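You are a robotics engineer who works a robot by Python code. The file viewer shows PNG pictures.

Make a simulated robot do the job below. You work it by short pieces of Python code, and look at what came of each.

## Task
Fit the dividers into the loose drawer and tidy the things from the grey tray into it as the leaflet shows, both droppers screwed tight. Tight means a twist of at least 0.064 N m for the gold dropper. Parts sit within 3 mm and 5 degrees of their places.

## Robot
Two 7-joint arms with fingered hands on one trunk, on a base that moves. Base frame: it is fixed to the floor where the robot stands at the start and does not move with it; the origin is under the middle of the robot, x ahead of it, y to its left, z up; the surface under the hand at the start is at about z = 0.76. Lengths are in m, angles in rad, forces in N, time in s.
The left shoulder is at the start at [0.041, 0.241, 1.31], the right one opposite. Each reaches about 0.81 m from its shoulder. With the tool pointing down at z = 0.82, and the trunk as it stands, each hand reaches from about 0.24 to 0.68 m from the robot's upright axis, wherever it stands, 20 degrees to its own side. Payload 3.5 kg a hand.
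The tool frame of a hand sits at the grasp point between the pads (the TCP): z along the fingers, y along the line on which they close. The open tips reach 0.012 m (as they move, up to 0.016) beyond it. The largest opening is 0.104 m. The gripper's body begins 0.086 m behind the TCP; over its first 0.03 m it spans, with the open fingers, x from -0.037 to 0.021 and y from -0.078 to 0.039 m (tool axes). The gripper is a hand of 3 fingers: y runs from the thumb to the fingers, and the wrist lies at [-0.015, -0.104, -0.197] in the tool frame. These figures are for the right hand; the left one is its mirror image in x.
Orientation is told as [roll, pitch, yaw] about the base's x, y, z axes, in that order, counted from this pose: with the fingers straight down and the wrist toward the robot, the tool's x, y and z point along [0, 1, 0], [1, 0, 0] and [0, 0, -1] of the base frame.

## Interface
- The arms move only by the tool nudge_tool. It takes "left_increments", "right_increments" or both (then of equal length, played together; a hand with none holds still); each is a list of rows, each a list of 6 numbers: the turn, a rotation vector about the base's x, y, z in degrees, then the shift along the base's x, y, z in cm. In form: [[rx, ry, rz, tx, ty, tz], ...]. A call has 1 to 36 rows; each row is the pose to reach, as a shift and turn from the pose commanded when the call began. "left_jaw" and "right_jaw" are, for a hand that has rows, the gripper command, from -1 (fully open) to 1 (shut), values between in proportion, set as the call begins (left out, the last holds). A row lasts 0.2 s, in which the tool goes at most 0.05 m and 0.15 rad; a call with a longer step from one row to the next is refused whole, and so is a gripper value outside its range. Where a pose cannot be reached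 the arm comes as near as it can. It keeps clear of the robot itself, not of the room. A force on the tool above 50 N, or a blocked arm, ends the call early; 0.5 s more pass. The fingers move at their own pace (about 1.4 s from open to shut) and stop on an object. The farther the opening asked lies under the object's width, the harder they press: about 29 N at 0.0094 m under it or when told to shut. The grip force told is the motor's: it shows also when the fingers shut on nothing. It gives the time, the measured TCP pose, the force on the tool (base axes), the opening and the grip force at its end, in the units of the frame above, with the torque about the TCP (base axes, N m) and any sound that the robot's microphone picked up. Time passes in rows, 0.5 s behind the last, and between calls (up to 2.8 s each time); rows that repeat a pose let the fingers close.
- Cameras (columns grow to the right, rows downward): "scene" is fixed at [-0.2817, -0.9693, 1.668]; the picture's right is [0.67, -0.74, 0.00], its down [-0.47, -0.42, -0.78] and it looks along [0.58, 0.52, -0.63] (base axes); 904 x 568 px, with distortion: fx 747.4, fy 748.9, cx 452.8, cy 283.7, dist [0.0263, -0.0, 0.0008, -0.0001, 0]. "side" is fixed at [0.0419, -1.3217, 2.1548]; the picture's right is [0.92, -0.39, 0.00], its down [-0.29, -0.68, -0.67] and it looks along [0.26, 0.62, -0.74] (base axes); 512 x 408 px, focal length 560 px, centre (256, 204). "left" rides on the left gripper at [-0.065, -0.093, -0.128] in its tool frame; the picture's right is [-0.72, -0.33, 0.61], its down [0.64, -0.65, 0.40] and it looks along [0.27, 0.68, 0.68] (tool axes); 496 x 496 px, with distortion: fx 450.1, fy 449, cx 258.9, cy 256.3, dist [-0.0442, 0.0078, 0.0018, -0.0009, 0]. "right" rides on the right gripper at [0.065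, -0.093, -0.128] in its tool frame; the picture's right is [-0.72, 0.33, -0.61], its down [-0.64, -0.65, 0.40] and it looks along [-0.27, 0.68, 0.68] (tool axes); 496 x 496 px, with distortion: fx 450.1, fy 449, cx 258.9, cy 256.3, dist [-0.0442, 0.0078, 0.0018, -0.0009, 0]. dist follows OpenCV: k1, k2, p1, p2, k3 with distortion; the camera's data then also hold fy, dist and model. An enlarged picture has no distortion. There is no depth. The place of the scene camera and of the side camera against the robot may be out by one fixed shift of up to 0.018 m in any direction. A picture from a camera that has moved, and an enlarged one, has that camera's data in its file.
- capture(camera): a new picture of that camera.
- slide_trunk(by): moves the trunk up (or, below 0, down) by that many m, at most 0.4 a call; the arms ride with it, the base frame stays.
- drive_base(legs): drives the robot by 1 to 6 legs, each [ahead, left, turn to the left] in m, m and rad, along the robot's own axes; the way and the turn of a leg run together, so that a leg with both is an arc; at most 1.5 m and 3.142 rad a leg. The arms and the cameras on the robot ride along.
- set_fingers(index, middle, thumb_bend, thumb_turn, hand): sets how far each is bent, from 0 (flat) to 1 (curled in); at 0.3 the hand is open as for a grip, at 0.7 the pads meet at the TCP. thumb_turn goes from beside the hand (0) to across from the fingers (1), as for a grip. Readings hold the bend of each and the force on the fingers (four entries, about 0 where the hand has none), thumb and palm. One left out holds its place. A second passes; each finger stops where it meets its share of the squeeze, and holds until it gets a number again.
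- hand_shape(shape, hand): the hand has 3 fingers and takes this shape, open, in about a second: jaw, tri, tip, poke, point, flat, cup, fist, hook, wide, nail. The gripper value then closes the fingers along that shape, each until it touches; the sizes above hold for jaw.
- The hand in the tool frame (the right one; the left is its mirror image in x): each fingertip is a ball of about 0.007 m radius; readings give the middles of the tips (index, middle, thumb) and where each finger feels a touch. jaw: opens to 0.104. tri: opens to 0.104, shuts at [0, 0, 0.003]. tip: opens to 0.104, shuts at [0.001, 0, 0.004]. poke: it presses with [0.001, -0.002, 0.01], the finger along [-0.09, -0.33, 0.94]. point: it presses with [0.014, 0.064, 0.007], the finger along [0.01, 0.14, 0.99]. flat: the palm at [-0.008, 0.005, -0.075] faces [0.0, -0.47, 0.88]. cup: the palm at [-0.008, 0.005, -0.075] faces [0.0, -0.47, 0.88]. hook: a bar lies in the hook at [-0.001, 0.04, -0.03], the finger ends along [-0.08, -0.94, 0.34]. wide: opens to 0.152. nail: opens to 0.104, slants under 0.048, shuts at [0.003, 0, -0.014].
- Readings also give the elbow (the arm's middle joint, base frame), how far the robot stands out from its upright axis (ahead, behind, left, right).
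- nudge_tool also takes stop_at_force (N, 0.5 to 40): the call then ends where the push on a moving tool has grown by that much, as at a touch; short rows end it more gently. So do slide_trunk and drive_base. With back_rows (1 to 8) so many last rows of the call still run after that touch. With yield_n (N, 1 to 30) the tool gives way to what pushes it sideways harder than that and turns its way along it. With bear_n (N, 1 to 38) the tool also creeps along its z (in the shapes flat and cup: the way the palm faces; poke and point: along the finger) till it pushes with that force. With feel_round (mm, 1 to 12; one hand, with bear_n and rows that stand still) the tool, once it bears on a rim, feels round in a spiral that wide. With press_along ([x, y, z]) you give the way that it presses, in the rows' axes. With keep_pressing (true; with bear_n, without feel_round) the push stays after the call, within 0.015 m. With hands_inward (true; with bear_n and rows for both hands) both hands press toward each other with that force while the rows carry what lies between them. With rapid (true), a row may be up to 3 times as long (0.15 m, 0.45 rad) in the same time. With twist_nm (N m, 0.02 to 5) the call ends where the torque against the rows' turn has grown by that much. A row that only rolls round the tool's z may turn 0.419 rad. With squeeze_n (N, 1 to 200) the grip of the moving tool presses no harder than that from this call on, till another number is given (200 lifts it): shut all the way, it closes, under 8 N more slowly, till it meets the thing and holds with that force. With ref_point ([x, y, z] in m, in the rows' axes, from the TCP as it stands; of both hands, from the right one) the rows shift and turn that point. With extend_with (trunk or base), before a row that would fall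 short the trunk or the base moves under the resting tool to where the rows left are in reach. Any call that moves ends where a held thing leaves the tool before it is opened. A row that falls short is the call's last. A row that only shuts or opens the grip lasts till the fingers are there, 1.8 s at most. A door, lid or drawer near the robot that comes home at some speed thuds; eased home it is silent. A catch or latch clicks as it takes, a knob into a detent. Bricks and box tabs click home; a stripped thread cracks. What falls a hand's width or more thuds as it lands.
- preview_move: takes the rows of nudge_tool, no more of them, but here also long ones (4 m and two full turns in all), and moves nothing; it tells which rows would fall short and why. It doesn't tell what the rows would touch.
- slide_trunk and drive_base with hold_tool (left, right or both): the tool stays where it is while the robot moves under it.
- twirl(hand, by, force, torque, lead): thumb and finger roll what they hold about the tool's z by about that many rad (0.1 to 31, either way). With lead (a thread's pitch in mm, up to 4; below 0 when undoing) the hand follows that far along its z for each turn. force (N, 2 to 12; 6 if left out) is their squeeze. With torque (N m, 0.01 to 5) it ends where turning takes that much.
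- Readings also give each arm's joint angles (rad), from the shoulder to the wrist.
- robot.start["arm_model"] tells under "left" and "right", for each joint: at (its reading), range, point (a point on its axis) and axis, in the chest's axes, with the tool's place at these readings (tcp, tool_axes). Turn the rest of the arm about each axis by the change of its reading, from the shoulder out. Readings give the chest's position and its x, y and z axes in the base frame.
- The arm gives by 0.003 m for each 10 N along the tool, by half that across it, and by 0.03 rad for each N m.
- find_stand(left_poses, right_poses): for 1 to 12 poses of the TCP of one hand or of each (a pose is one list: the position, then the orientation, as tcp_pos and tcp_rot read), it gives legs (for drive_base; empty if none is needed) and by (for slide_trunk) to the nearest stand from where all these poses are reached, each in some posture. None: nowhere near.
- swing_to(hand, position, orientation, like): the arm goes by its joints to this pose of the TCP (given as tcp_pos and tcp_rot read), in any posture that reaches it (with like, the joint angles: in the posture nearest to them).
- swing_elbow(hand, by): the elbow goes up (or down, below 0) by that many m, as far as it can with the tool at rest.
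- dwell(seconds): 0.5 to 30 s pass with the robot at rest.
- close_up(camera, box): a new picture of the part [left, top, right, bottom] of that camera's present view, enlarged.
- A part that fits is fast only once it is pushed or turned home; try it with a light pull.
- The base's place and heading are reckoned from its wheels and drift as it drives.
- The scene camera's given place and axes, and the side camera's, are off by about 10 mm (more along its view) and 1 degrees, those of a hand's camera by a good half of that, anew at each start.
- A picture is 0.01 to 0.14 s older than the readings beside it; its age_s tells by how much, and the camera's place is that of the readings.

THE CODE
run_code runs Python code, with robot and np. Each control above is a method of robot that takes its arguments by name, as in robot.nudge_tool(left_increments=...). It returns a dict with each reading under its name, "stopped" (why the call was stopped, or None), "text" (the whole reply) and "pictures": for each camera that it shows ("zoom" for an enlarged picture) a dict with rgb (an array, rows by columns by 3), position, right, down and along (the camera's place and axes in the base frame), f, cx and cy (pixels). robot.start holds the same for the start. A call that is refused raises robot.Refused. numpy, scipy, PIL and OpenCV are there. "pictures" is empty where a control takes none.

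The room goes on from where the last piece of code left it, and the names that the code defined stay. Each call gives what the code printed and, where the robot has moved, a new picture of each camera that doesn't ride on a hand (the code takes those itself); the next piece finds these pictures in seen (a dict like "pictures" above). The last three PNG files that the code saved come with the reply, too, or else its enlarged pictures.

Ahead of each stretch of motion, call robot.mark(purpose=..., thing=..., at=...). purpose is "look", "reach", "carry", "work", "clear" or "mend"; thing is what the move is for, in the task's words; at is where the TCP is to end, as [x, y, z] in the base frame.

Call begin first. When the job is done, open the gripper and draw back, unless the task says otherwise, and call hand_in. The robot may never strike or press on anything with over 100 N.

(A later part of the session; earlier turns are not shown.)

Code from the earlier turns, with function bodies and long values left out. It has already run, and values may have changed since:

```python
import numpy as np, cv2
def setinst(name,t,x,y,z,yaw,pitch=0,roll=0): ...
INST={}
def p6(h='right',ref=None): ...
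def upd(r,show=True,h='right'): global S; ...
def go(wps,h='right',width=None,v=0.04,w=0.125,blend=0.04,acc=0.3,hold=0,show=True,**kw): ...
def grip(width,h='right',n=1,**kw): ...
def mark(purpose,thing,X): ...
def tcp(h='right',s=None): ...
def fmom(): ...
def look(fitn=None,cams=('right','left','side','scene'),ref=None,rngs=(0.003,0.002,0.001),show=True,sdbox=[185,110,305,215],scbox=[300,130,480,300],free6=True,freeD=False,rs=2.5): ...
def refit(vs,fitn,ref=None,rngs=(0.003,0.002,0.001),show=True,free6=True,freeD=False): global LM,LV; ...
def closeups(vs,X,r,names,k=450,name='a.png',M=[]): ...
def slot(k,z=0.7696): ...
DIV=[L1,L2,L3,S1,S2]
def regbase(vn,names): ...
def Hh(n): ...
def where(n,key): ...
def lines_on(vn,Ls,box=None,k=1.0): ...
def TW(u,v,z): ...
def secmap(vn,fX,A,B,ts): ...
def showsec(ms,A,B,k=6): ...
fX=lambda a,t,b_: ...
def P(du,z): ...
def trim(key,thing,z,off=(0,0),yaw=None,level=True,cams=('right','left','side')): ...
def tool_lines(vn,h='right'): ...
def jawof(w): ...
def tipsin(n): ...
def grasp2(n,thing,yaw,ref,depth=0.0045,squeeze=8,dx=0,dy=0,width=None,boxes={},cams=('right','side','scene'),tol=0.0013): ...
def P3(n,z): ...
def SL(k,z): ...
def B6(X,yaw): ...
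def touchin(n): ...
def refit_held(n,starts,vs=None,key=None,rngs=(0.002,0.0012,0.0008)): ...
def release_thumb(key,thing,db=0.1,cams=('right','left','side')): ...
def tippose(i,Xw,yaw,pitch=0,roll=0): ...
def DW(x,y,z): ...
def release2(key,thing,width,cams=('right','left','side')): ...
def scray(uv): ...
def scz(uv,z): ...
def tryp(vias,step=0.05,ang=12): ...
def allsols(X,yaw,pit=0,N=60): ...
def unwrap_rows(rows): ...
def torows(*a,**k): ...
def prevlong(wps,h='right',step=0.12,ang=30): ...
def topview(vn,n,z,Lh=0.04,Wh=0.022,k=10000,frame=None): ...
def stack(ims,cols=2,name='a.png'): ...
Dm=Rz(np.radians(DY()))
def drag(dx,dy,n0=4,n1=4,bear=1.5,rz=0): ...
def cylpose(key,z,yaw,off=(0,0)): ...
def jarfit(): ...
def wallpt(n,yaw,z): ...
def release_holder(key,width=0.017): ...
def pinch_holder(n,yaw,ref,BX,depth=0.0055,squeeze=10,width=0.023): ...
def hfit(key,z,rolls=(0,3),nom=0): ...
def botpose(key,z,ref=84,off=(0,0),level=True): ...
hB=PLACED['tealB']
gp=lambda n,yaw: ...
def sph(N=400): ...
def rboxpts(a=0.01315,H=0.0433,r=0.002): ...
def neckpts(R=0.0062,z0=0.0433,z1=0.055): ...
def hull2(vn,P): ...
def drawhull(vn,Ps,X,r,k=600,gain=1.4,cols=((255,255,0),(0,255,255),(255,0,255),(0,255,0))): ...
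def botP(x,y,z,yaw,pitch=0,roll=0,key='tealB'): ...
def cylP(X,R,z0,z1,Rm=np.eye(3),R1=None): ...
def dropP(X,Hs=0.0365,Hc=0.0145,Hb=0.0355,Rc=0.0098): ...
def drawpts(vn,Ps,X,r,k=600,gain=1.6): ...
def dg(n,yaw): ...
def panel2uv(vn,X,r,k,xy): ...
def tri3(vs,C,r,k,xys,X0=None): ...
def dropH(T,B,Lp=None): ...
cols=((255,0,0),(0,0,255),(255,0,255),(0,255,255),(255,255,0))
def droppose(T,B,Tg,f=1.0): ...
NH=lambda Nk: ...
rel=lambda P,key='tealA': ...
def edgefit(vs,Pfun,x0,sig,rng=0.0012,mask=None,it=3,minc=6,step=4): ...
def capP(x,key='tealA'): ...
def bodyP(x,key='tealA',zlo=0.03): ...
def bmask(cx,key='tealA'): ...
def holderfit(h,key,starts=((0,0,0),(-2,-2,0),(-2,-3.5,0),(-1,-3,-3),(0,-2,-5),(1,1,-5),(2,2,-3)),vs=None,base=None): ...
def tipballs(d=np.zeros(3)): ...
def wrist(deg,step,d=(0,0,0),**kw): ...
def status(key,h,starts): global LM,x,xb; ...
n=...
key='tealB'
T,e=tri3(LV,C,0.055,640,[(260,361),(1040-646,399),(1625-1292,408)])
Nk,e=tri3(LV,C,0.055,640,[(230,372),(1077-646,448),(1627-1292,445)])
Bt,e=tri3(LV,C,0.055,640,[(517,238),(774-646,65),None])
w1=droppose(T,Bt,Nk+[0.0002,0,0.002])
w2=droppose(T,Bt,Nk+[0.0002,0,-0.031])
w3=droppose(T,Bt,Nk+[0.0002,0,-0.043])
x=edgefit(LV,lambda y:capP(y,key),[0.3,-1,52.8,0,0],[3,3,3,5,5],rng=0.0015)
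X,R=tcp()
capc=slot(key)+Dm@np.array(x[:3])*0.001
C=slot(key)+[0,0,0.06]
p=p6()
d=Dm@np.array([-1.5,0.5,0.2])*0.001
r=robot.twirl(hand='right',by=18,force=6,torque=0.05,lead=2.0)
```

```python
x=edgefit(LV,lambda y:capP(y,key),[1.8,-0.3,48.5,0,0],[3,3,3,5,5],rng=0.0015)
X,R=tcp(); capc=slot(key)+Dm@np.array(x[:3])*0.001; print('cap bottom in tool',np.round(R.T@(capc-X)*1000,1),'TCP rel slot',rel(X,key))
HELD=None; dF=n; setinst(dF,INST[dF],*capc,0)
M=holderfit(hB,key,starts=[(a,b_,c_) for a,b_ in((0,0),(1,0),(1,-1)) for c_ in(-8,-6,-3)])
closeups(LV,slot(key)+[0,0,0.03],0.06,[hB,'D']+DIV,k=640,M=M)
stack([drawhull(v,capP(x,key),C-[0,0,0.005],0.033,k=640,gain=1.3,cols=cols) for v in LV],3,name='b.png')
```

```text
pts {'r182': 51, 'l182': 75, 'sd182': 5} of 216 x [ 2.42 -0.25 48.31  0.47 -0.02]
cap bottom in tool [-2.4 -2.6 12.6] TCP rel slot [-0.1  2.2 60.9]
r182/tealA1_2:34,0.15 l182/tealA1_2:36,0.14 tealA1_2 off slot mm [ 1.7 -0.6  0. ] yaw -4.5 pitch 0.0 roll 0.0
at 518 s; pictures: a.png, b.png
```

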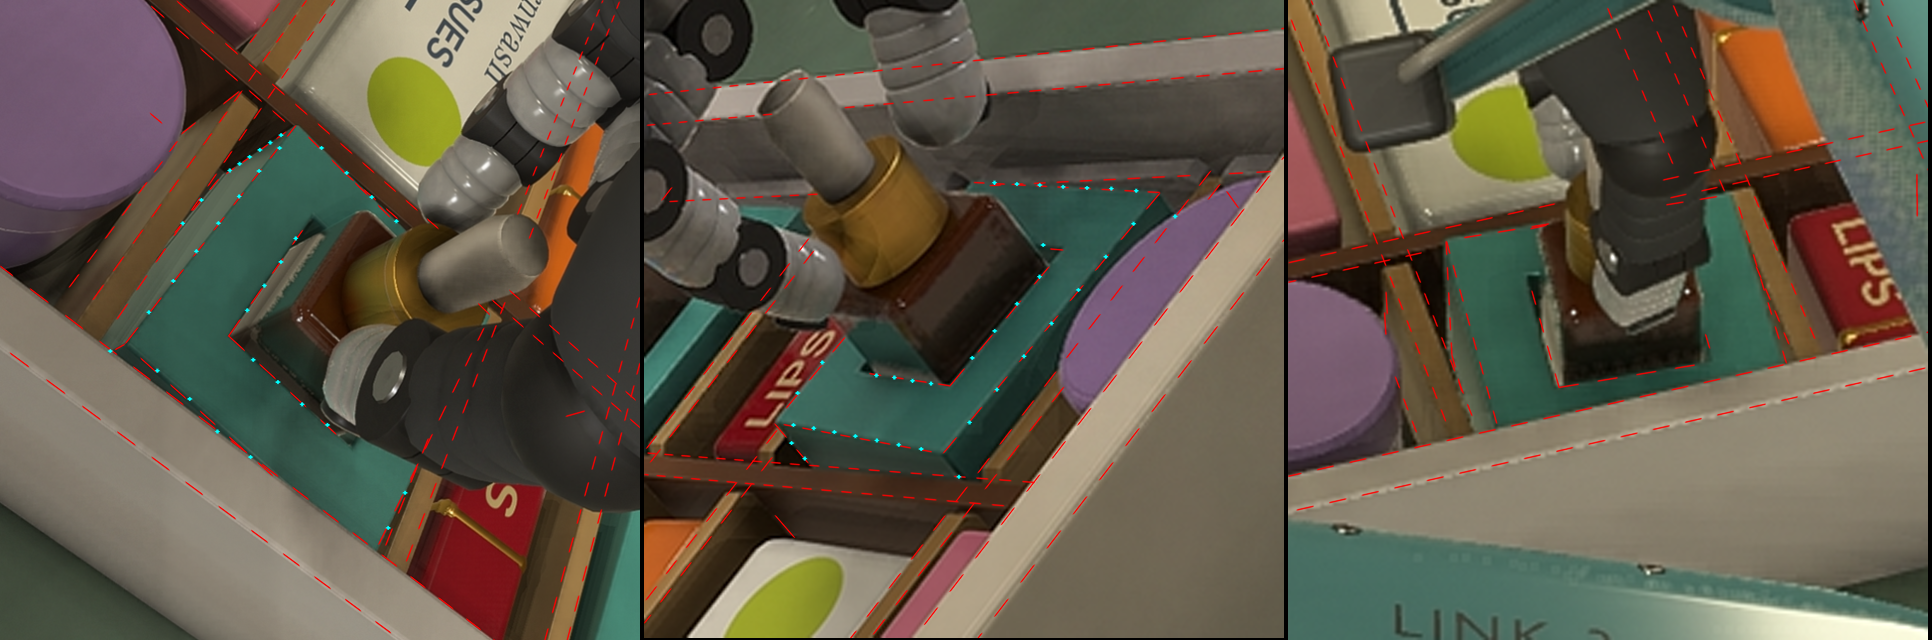

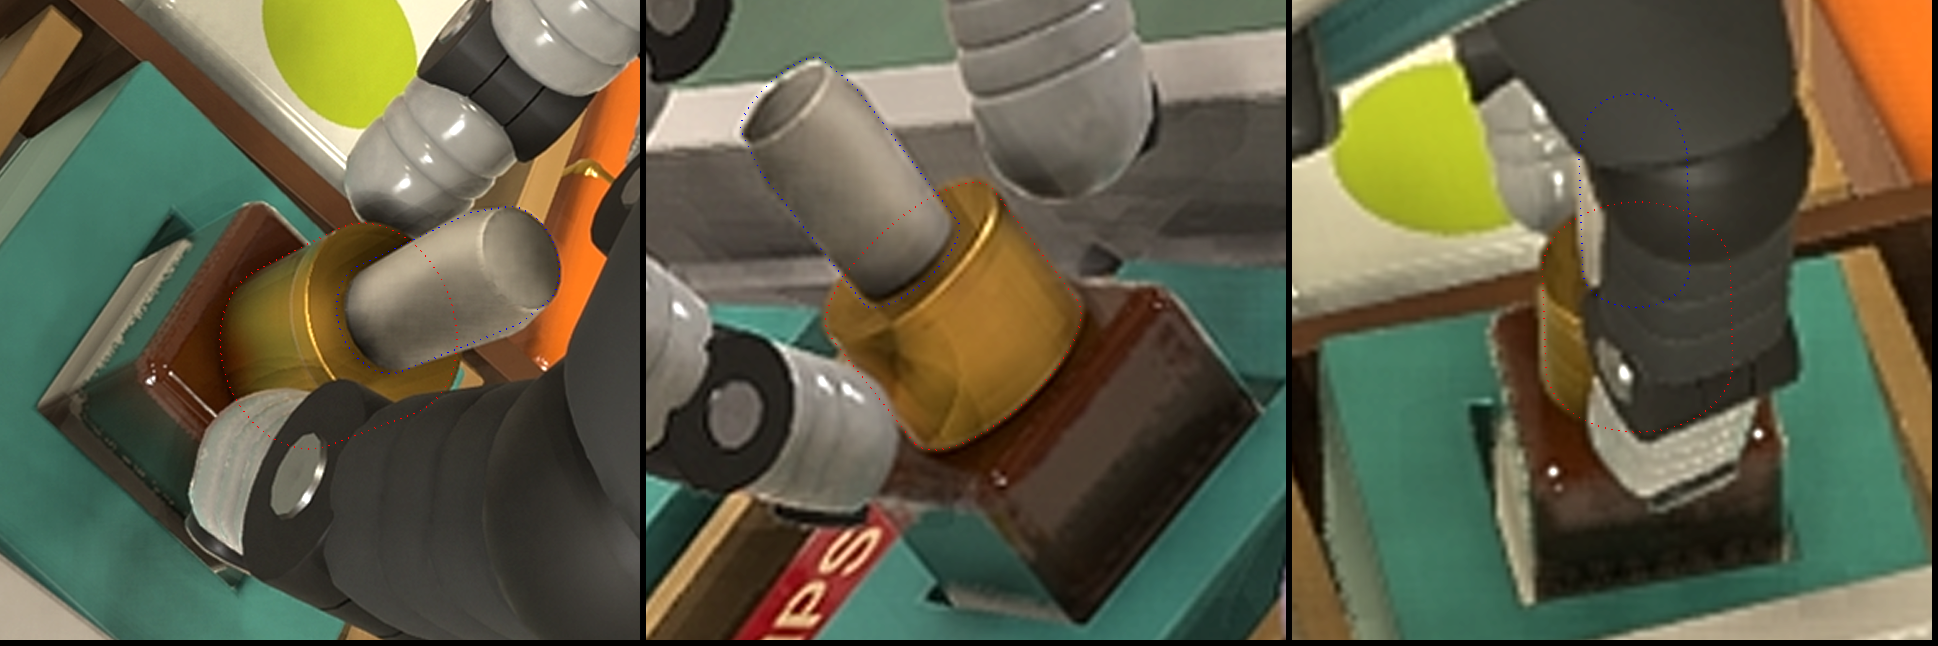

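```python
p=p6(); d=Dm@np.array([1.9,-1.3,-1.5])*0.001
mark('work','dropper',p[:3]+d)
go([p+np.r_[d,4,0,0]],v=0.003,stop_at_force=3)
grip(0.0,squeeze_n=13,n=2); fmom()
y0=p6()[3]
r=wrist(-45,1.25,twist_nm=0.09); print('turned',p6()[3]-y0)
ms=[r['right_moment']]
r=robot.dwell(seconds=0.5); upd(r); ms.append(r['right_moment']); print(ms)
status(key,hB,[(a,b_,c_) for a,b_ in((0,0),(1,0),(1,-1)) for c_ in(-8,-6,-3)])
```

```text
t=519.1 right [ 0.5126 -0.0879  0.8308] [90.11 -0.06 -0.06] w=23.0 gf 0.0 F [-0.4, -1.1, -0.2] M [0.02, 0.0, 0.04] elb [0.4672, -0.4598, 1.0391] stop: None
  | right joints allow a turn about the tool's z of: [2.793, -2.967]
t=520.6 right [ 0.5126 -0.088   0.8305] [90.11 -0.06 -0.06] w=14.2 gf 13.0 F [0.1, 1.0, 0.5] M [-0.03, -0.04, -0.03] elb [0.4672, -0.4598, 1.0391] stop: None
  | left_mean force: [-0.12, -0.07, -0.13] | right_mean force: [0.05, 0.41, -0.02] | right_touch: [[0.0008, 0.0091, 0.0035], -, [-0.0003, -0.01, 0.0019]] | right joints allow a turn about the tool's z of: [2.793, -2.967]
fingers [12.3, 0.1, 0.0, 0.0, 12.4, 0.0] touch [[0.0008, 0.0091, 0.0035], None, [-0.0003, -0.01, 0.0019]] tips [[0.0006, 0.0134, 0.0033], [-0.0089, -0.0035, -0.0557], [-0.0004, -0.0147, 0.0024]] moment None
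t=526.9 right [ 0.5124 -0.0862  0.8298] [65.76 -0.17  0.29] w=13.9 gf 13.0 F [-2.1, 0.8, 0.2] M [0.04, -0.01, 0.11] elb [0.4637, -0.4649, 1.0301] stop: stopped in row 21 (right hand): the torque grew by the amount asked; the commanded pose is now the measured one
  | right_touch: [[-0.0003, 0.0093, 0.0036], -, [0.0, -0.0093, 0.0016]] | right joints allow a turn about the tool's z of: [2.269, -3.491] | stopped in row 21 (right hand): the torque grew by the amount asked; the commanded pose is now the measured one
moment [0.04, -0.01, 0.11] fingers [14.0, 0.0, 0.0, 0.0, 13.2, 0.0] tips [[0.0001, 0.0133, 0.0036], [-0.0076, -0.003, -0.059], [0.0, -0.0137, 0.0029]] touch [[-0.0003, 0.0093, 0.0036], None, [0.0, -0.0093, 0.0016]] []
turned -24.350706293059943
t=527.4 right [ 0.5124 -0.0862  0.8298] [65.76 -0.29  0.29] w=13.9 gf 12.5 F [-1.0, 1.2, -0.5] M [0.05, 0.0, 0.11] elb [0.4637, -0.4649, 1.0301] stop: None
  | left_mean force: [0.05, 0.15, -0.21] | right_mean force: [-0.78, 0.99, 0.4] | right_touch: [[-0.0001, 0.0089, 0.0038], -, [-0.0004, -0.0093, 0.0025]]
[[0.04, -0.01, 0.11], [0.05, 0.0, 0.11]]
r183/D:207,0.15 r183/L1_3:50,0.13 r183/L2_4:65,0.46 r183/L3b_5:108,0.47 r183/S1_11:44,0.09 r183/S2_19:32,0.35 l183/D:256,0.28 l183/L1_3:60,0.09 l183/L2_4:55,0.33 l183/L3b_5:75,0.20 l183/S1_11:55,0.41 l183/S2_19:48,0.35 sd183/D:224,0.19 sd183/L1_3:13,0.44 sd183/L2_4:14,0.28 sd183/L3b_5:34,0.70 sd183/S1_11:12,0.07 sd183/S2_19:11,0.35
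r183 dv [ 1.26  0.89 -1.99 -0.29  0.83  0.01]
pts {'r183': 64, 'l183': 71, 'sd183': 21} of 212 x [ 1.12  0.4  49.35  0.67  0.79]
r183/tealA1_2:32,0.29 l183/tealA1_2:24,0.32 tealA1_2 off slot mm [0.7 0.  0. ] yaw -6.7 pitch 0.0 roll 0.0
at 527 s; pictures: scene, side, a.png, b.png
```

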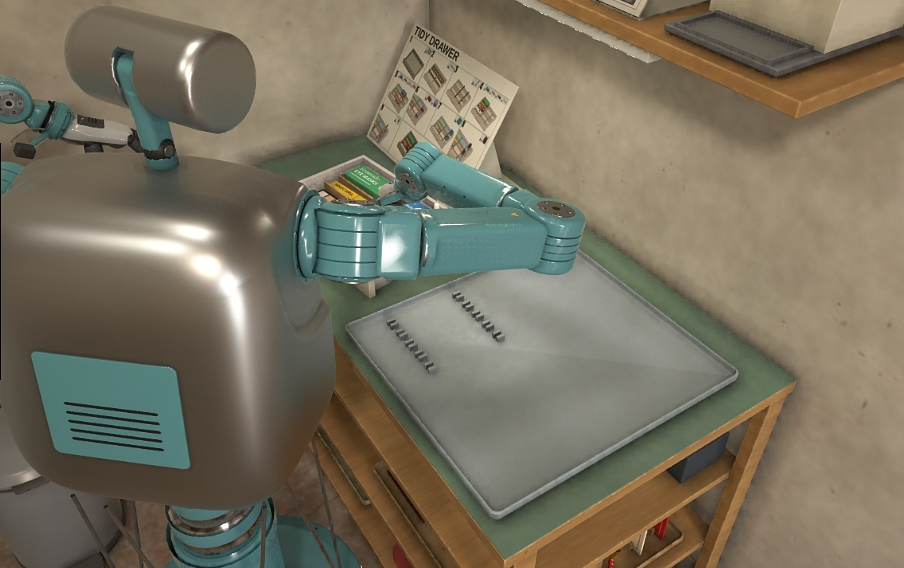

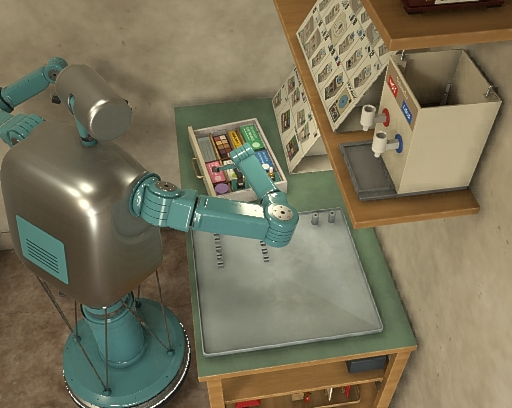

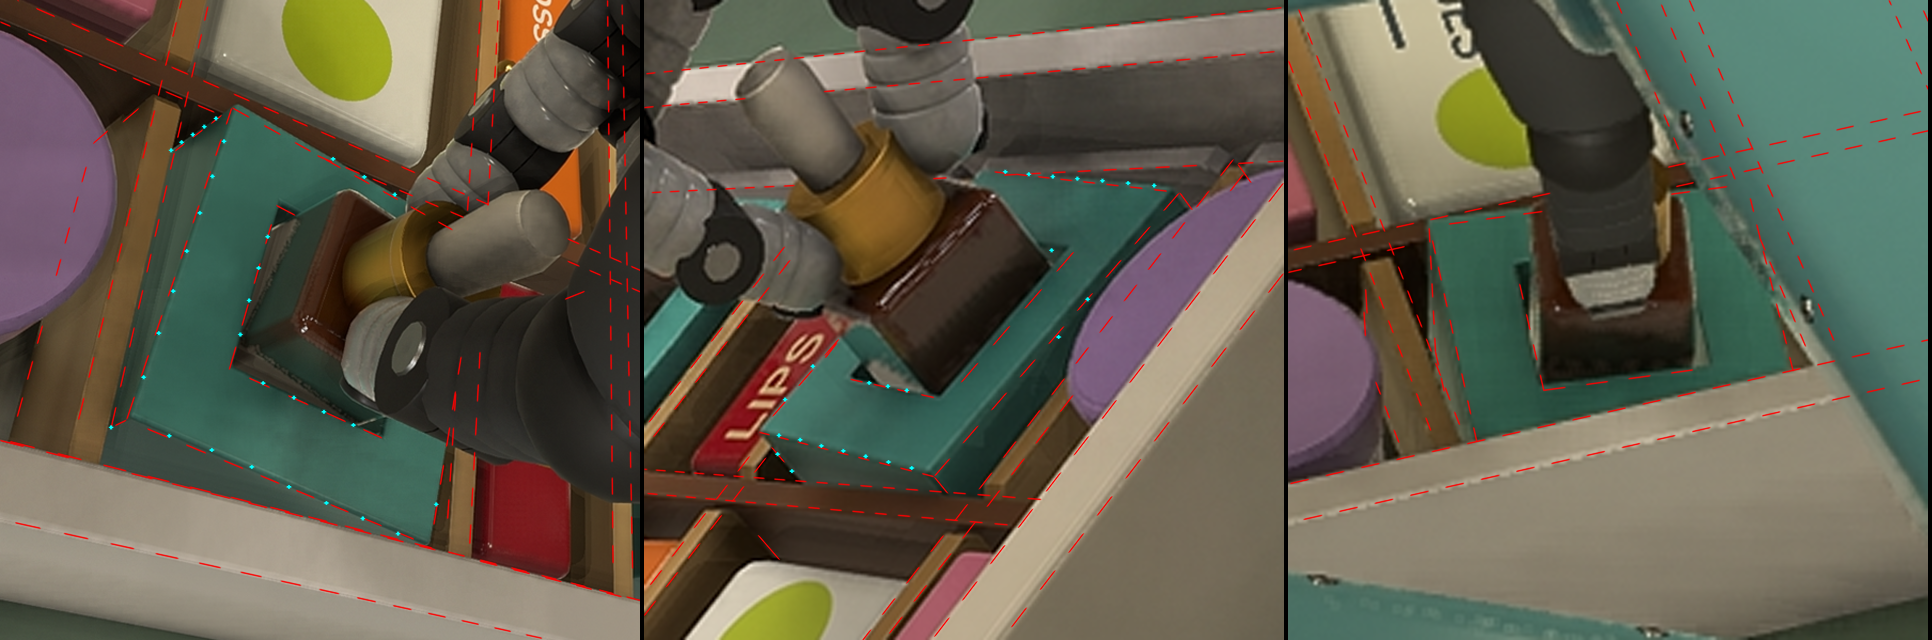

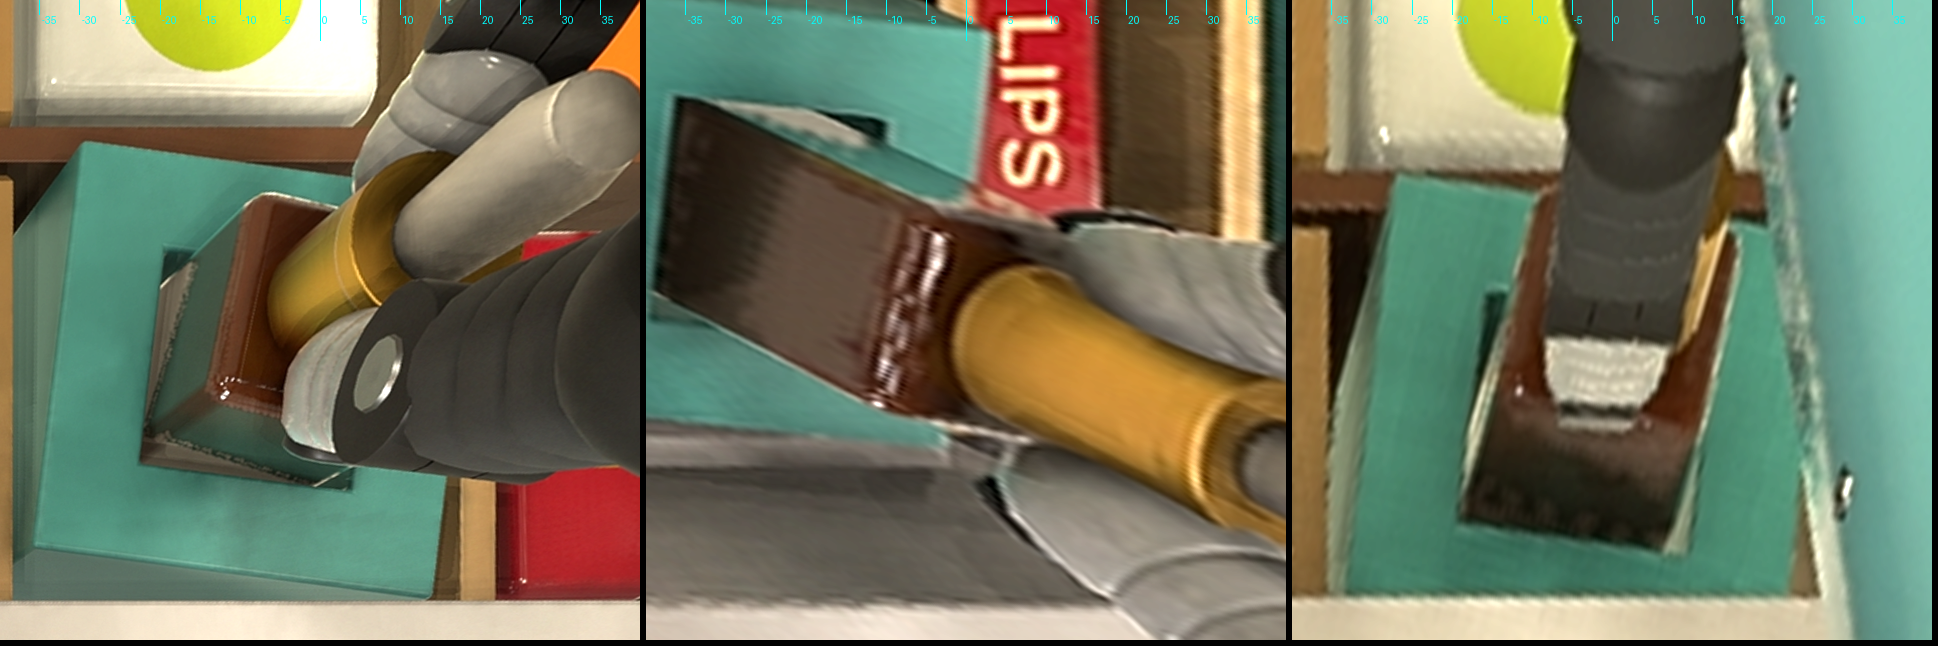

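```python
mark('work','teal holder',p6()[:3]+[-0.0006,0,-0.001]); y0=p6()[3]
r=wrist(28,2.5,d=(-0.0006,-0.0003,-0.0011),right_jaw=1,squeeze_n=6,twist_nm=0.15); print('turned',p6()[3]-y0)
status(key,hB,[(a,b_,c_) for a,b_ in((0,0),(1,0),(-1,0)) for c_ in(-6,-3,0,3)])
```

```text
t=530.3 right [ 0.5118 -0.0876  0.8284] [93.38 -0.57  0.29] w=13.1 gf 6.0 F [0.0, -0.6, 2.0] M [-0.03, -0.04, 0.01] elb [0.4695, -0.46, 1.0333] stop: None
  | right_touch: [[0.0006, 0.0093, 0.0047], -, [0.0009, -0.0099, 0.0029]] | right joints allow a turn about the tool's z of: [2.793, -2.967]
moment [-0.03, -0.04, 0.01] fingers [6.0, 0.0, 0.0, 0.0, 6.1, 0.0] tips [[0.0003, 0.014, 0.0042], [-0.0076, -0.003, -0.059], [0.0023, -0.0148, 0.0024]] touch [[0.0006, 0.0093, 0.0047], None, [0.0009, -0.0099, 0.0029]] []
turned 27.731013438599234
r184/D:218,0.22 r184/L1_3:4,0.98 r184/L2_4:6,1.09 r184/L3b_5:122,0.18 r184/S1_11:25,0.23 r184/S2_19:23,0.53 l184/D:247,0.27 l184/L1_3:60,0.08 l184/L2_4:57,0.33 l184/L3b_5:76,0.21 l184/S1_11:55,0.42 l184/S2_19:49,0.42 sd184/D:166,0.24 sd184/L1_3:16,0.43 sd184/L2_4:24,0.29 sd184/L3b_5:39,0.70 sd184/S1_11:15,0.08 sd184/S2_19:6,0.37
r184 dv [-0.75  2.83 -2.74 -0.8   0.23 -0.36]
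pts {'r184': 28, 'l184': 80, 'sd184': 21} of 209 x [ 0.13 -0.15 48.29  0.24  1.08]
r184/tealA1_2:33,0.12 l184/tealA1_2:34,0.11 tealA1_2 off slot mm [ 0.9 -0.7  0. ] yaw -4.7 pitch 0.0 roll 0.0
at 530 s; pictures: scene, side, a.png, b.png
```

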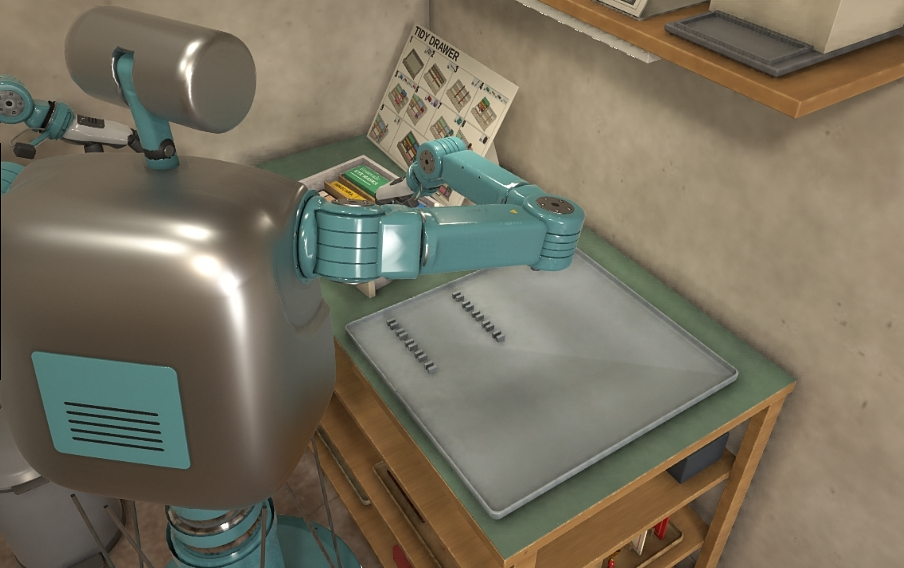

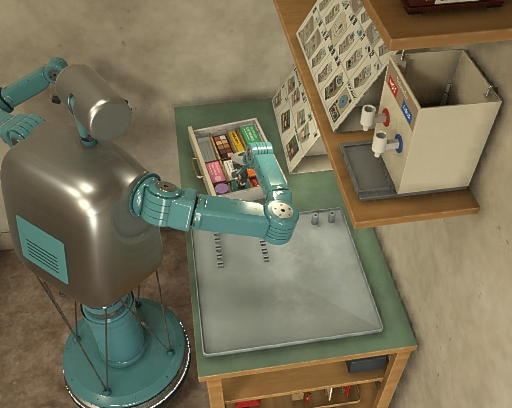

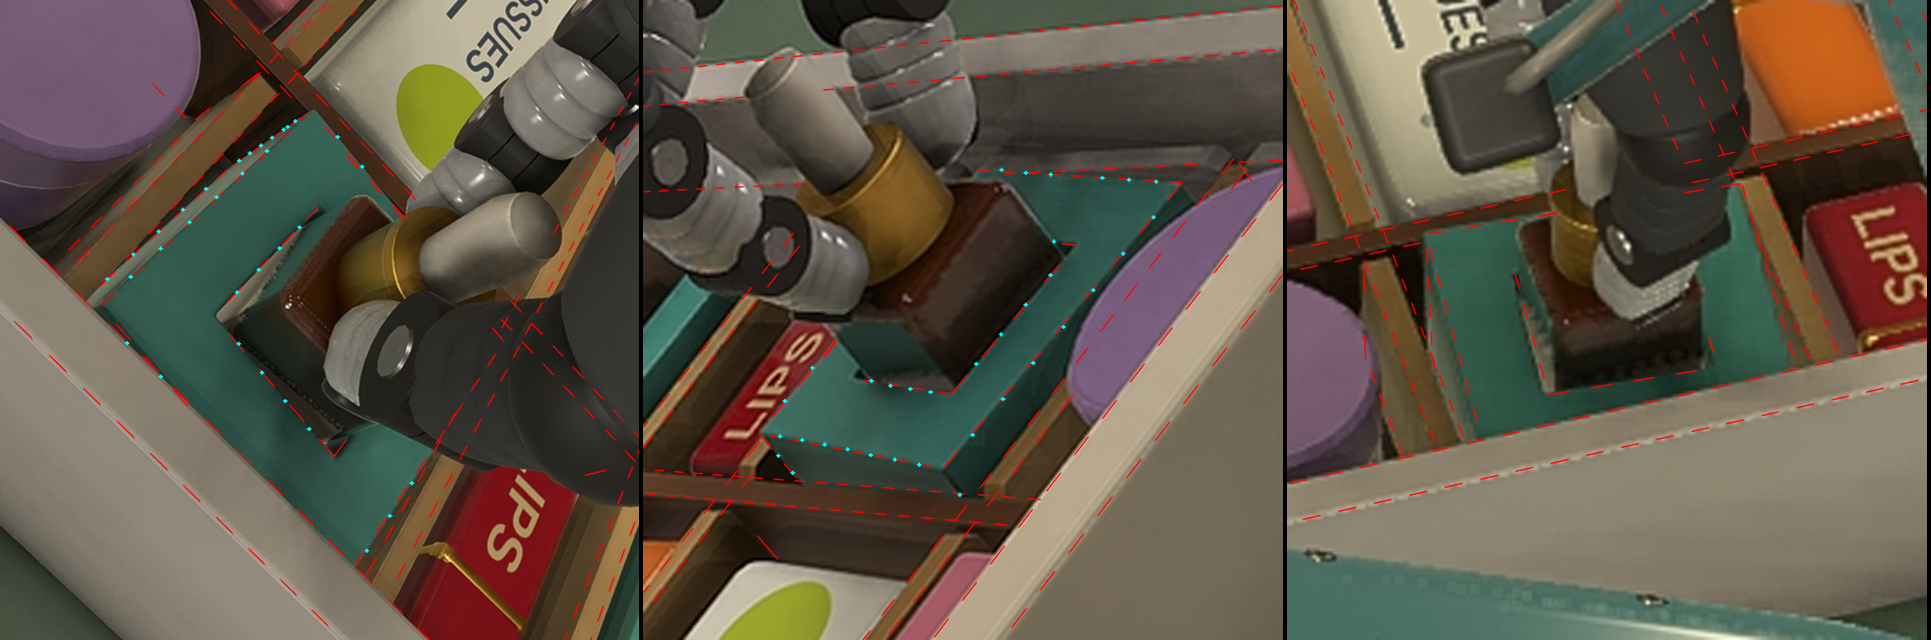

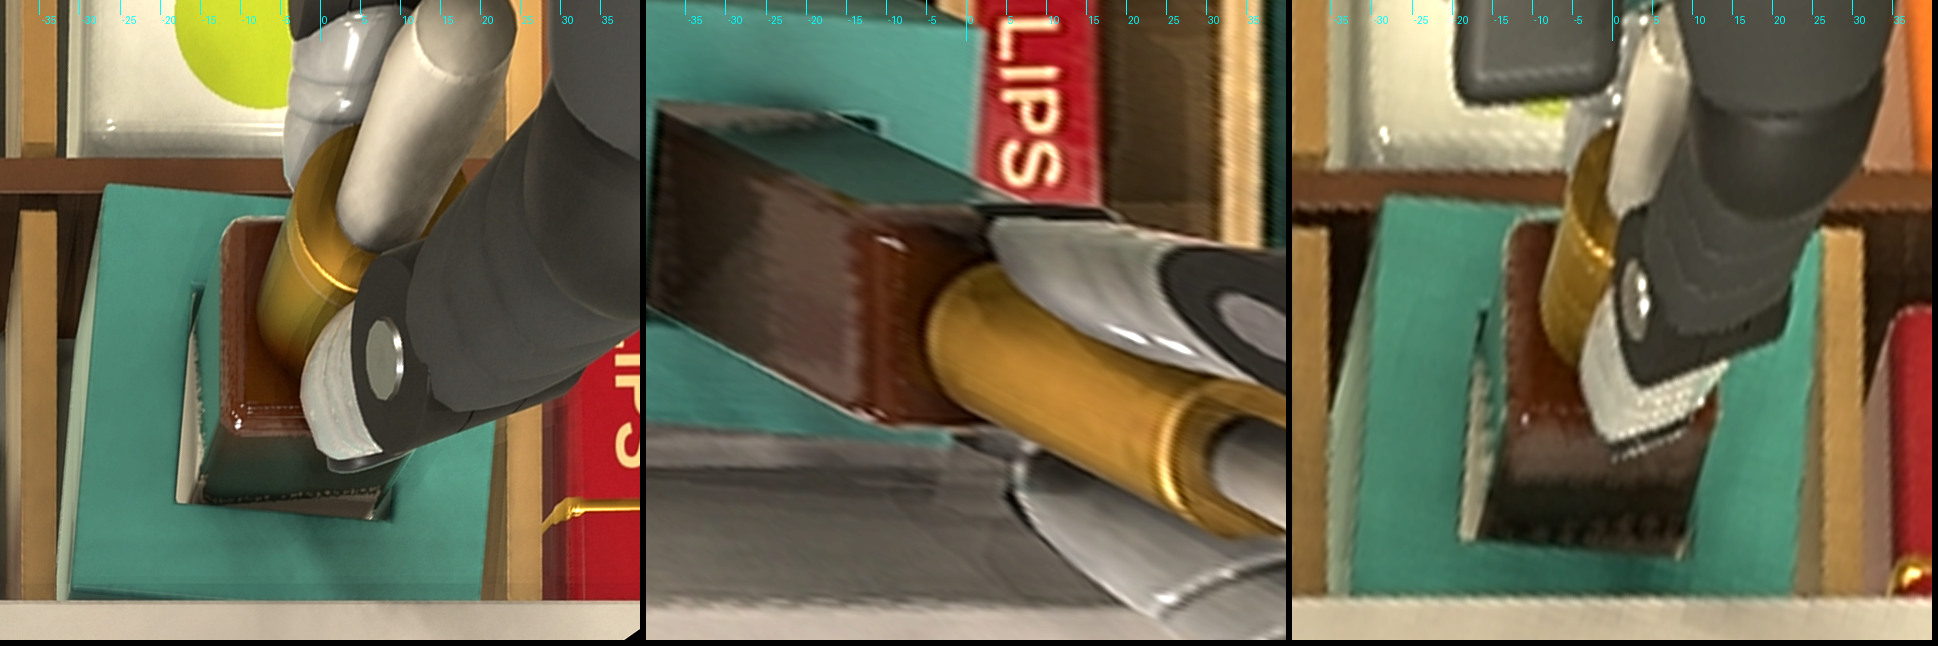

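```python
y0=p6()[3]
r=wrist(5.5,1.5,d=(0,0,0.0002),twist_nm=0.035); print('turned',p6()[3]-y0)
status(key,hB,[(a,b_,c_) for a,b_ in((0,0),(1,0),(-1,0)) for c_ in(-6,-3,0,3)])
```

```text
t=531.3 right [ 0.5108 -0.0866  0.8286] [98.76 -0.23  0.23] w=13.1 gf 6.1 F [0.9, 0.4, -0.2] M [0.02, 0.02, -0.02] elb [0.4727, -0.4525, 1.0334] stop: None
  | right_touch: [[0.001, 0.0095, 0.0045], -, [-0.0008, -0.01, 0.0021]] | right joints allow a turn about the tool's z of: [2.967, -2.793]
moment [0.02, 0.02, -0.02] fingers [6.1, 0.0, 0.1, 0.0, 6.0, 0.0] tips [[0.0003, 0.014, 0.0042], [-0.0076, -0.003, -0.059], [-0.0008, -0.0154, 0.0026]] touch [[0.001, 0.0095, 0.0045], None, [-0.0008, -0.01, 0.0021]] []
turned 5.54421303188991
r185/D:126,0.28 r185/L1_3:7,0.15 r185/L2_4:18,0.35 r185/L3b_5:57,0.38 r185/S1_11:21,0.04 r185/S2_19:28,0.39 l185/D:247,0.29 l185/L1_3:61,0.09 l185/L2_4:56,0.32 l185/L3b_5:77,0.21 l185/S1_11:53,0.42 l185/S2_19:49,0.35 sd185/D:164,0.25 sd185/L1_3:18,0.44 sd185/L2_4:22,0.28 sd185/L3b_5:42,0.71 sd185/S1_11:15,0.06 sd185/S2_19:5,0.39
r185 dv [ 0.4   5.47  4.24  2.05  0.98 -1.53]
pts {'r185': 13, 'l185': 86, 'sd185': 17} of 182 x [ 1.19 -0.81 48.73 -1.29 -2.43]
r185/tealA1_2:11,0.20 l185/tealA1_2:36,0.10 tealA1_2 off slot mm [ 2.  -1.2  0. ] yaw 3.7 pitch 0.0 roll 0.0
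at 531 s; pictures: scene, side, a.png, b.png
```

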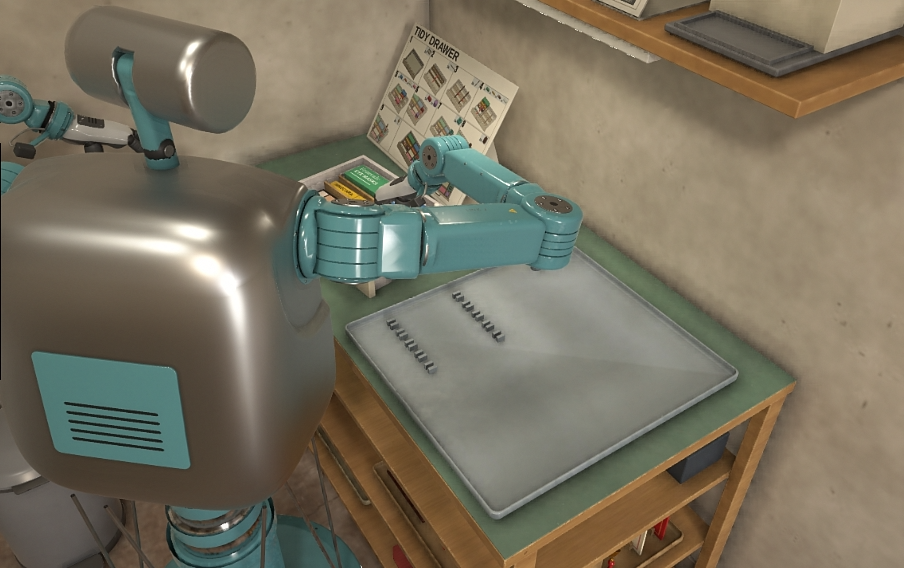

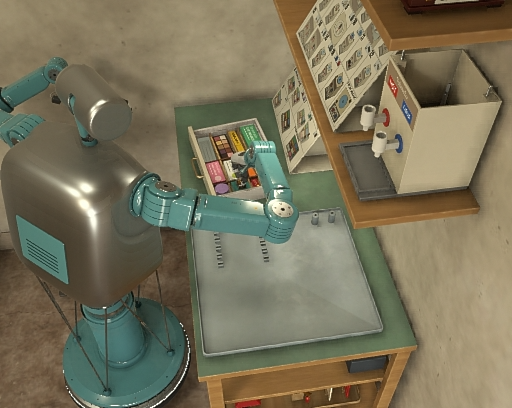

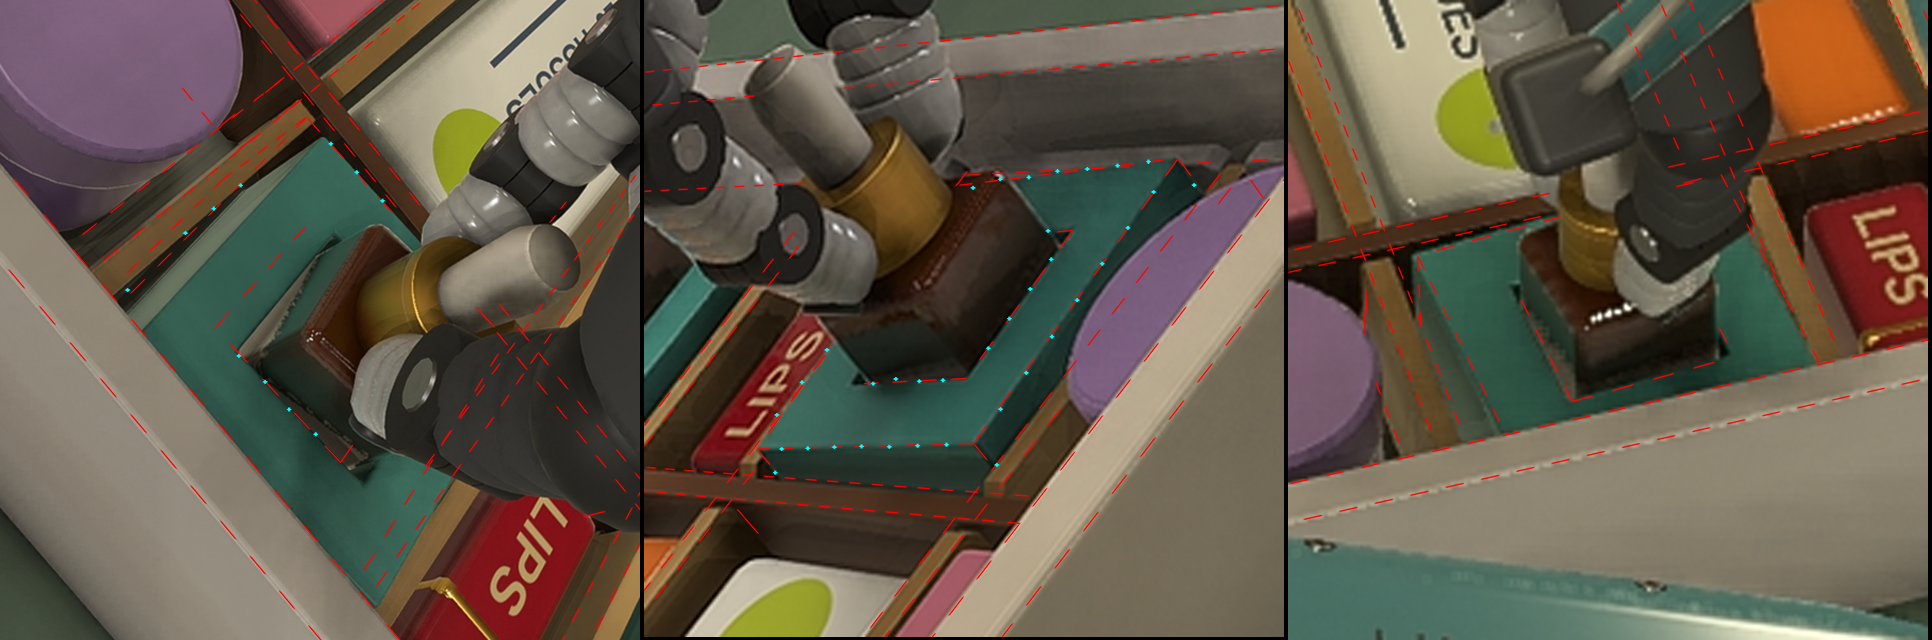

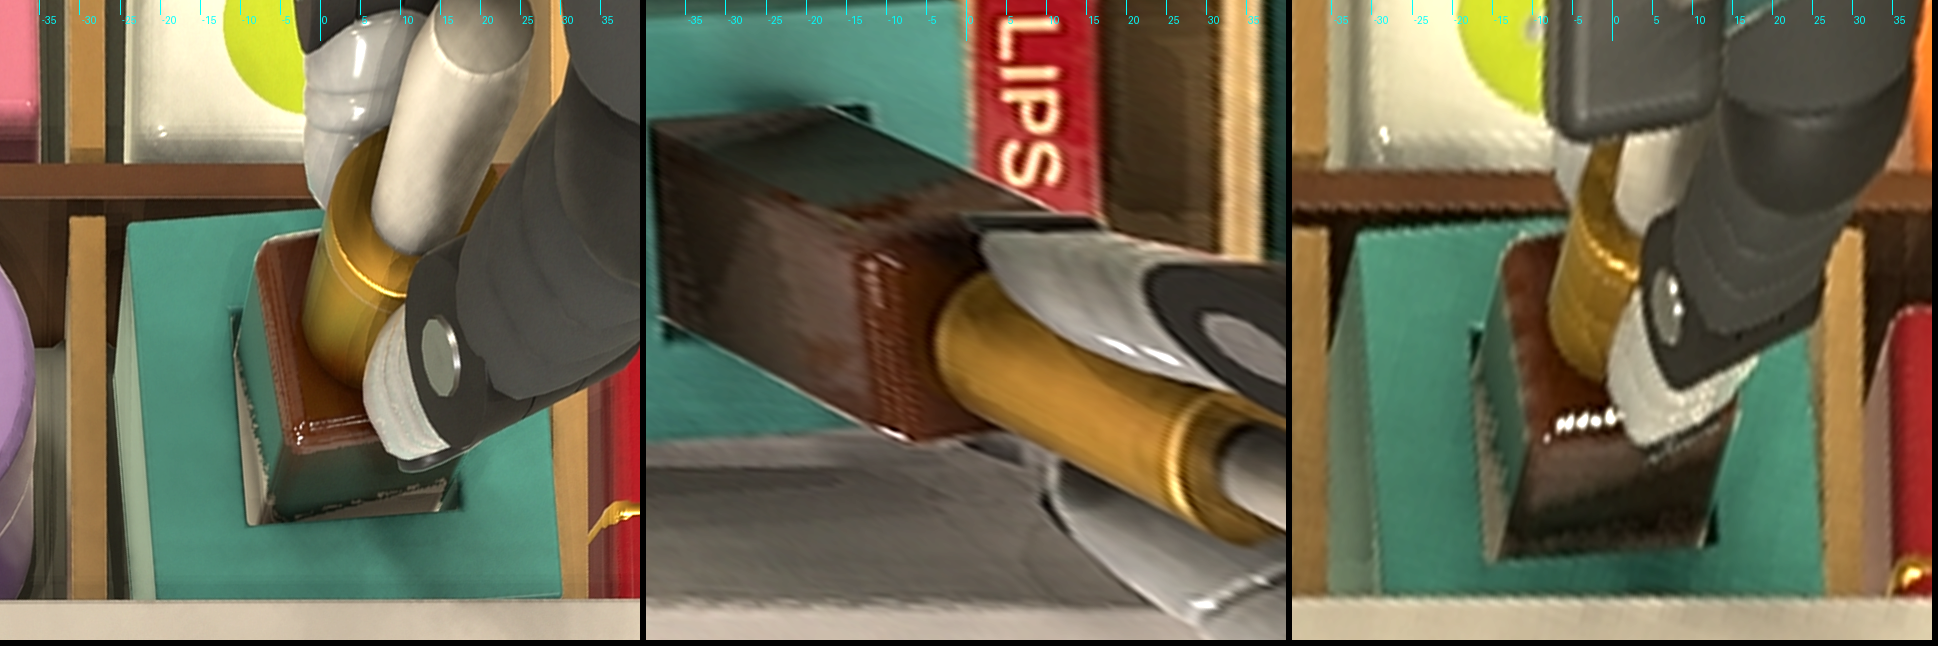

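```python
mark('work','bottle',p6()[:3]); y0=p6()[3]
r=wrist(-17,2.5,d=(-0.0006,0.0008,0)); print('turned',p6()[3]-y0)
status(key,hB,[(a,b_,c_) for a,b_ in((0,0),(1,0),(1.5,-1)) for c_ in(-3,0,2,4)])
```

```text
t=533.1 right [ 0.5123 -0.0859  0.8288] [81.98 -0.23  0.29] w=13.1 gf 6.3 F [0.1, 0.1, -0.4] M [0.03, -0.03, -0.04] elb [0.4682, -0.464, 1.0372] stop: None
  | right_touch: [[0.0003, 0.009, 0.0039], -, [-0.0006, -0.0102, 0.0018]] | right joints allow a turn about the tool's z of: [2.618, -3.142]
moment [0.03, -0.03, -0.04] fingers [5.6, 0.0, 0.1, 0.1, 5.8, 0.0] tips [[0.0003, 0.014, 0.0042], [-0.0076, -0.003, -0.059], [-0.0008, -0.0154, 0.0026]] touch [[0.0003, 0.009, 0.0039], None, [-0.0006, -0.0102, 0.0018]] []
turned -17.029230452898503
r186/D:224,0.20 r186/L1_3:11,0.46 r186/L2_4:35,0.61 r186/L3b_5:122,0.33 r186/S1_11:34,0.11 r186/S2_19:28,0.50 l186/D:254,0.28 l186/L1_3:58,0.08 l186/L2_4:58,0.33 l186/L3b_5:77,0.21 l186/S1_11:55,0.45 l186/S2_19:49,0.40 sd186/D:170,0.24 sd186/L1_3:14,0.43 sd186/L2_4:20,0.28 sd186/L3b_5:35,0.70 sd186/S1_11:15,0.09 sd186/S2_19:6,0.35
r186 dv [-0.25  2.8  -0.43 -0.76  0.92 -0.57]
pts {'r186': 38, 'l186': 72, 'sd186': 18} of 212 x [ 1.28 -0.18 48.42  0.2   0.74]
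r186/tealA1_2:32,0.13 l186/tealA1_2:36,0.15 tealA1_2 off slot mm [ 1.7 -0.9  0. ] yaw 0.6 pitch 0.0 roll 0.0
at 533 s; pictures: scene, side, a.png, b.png
```

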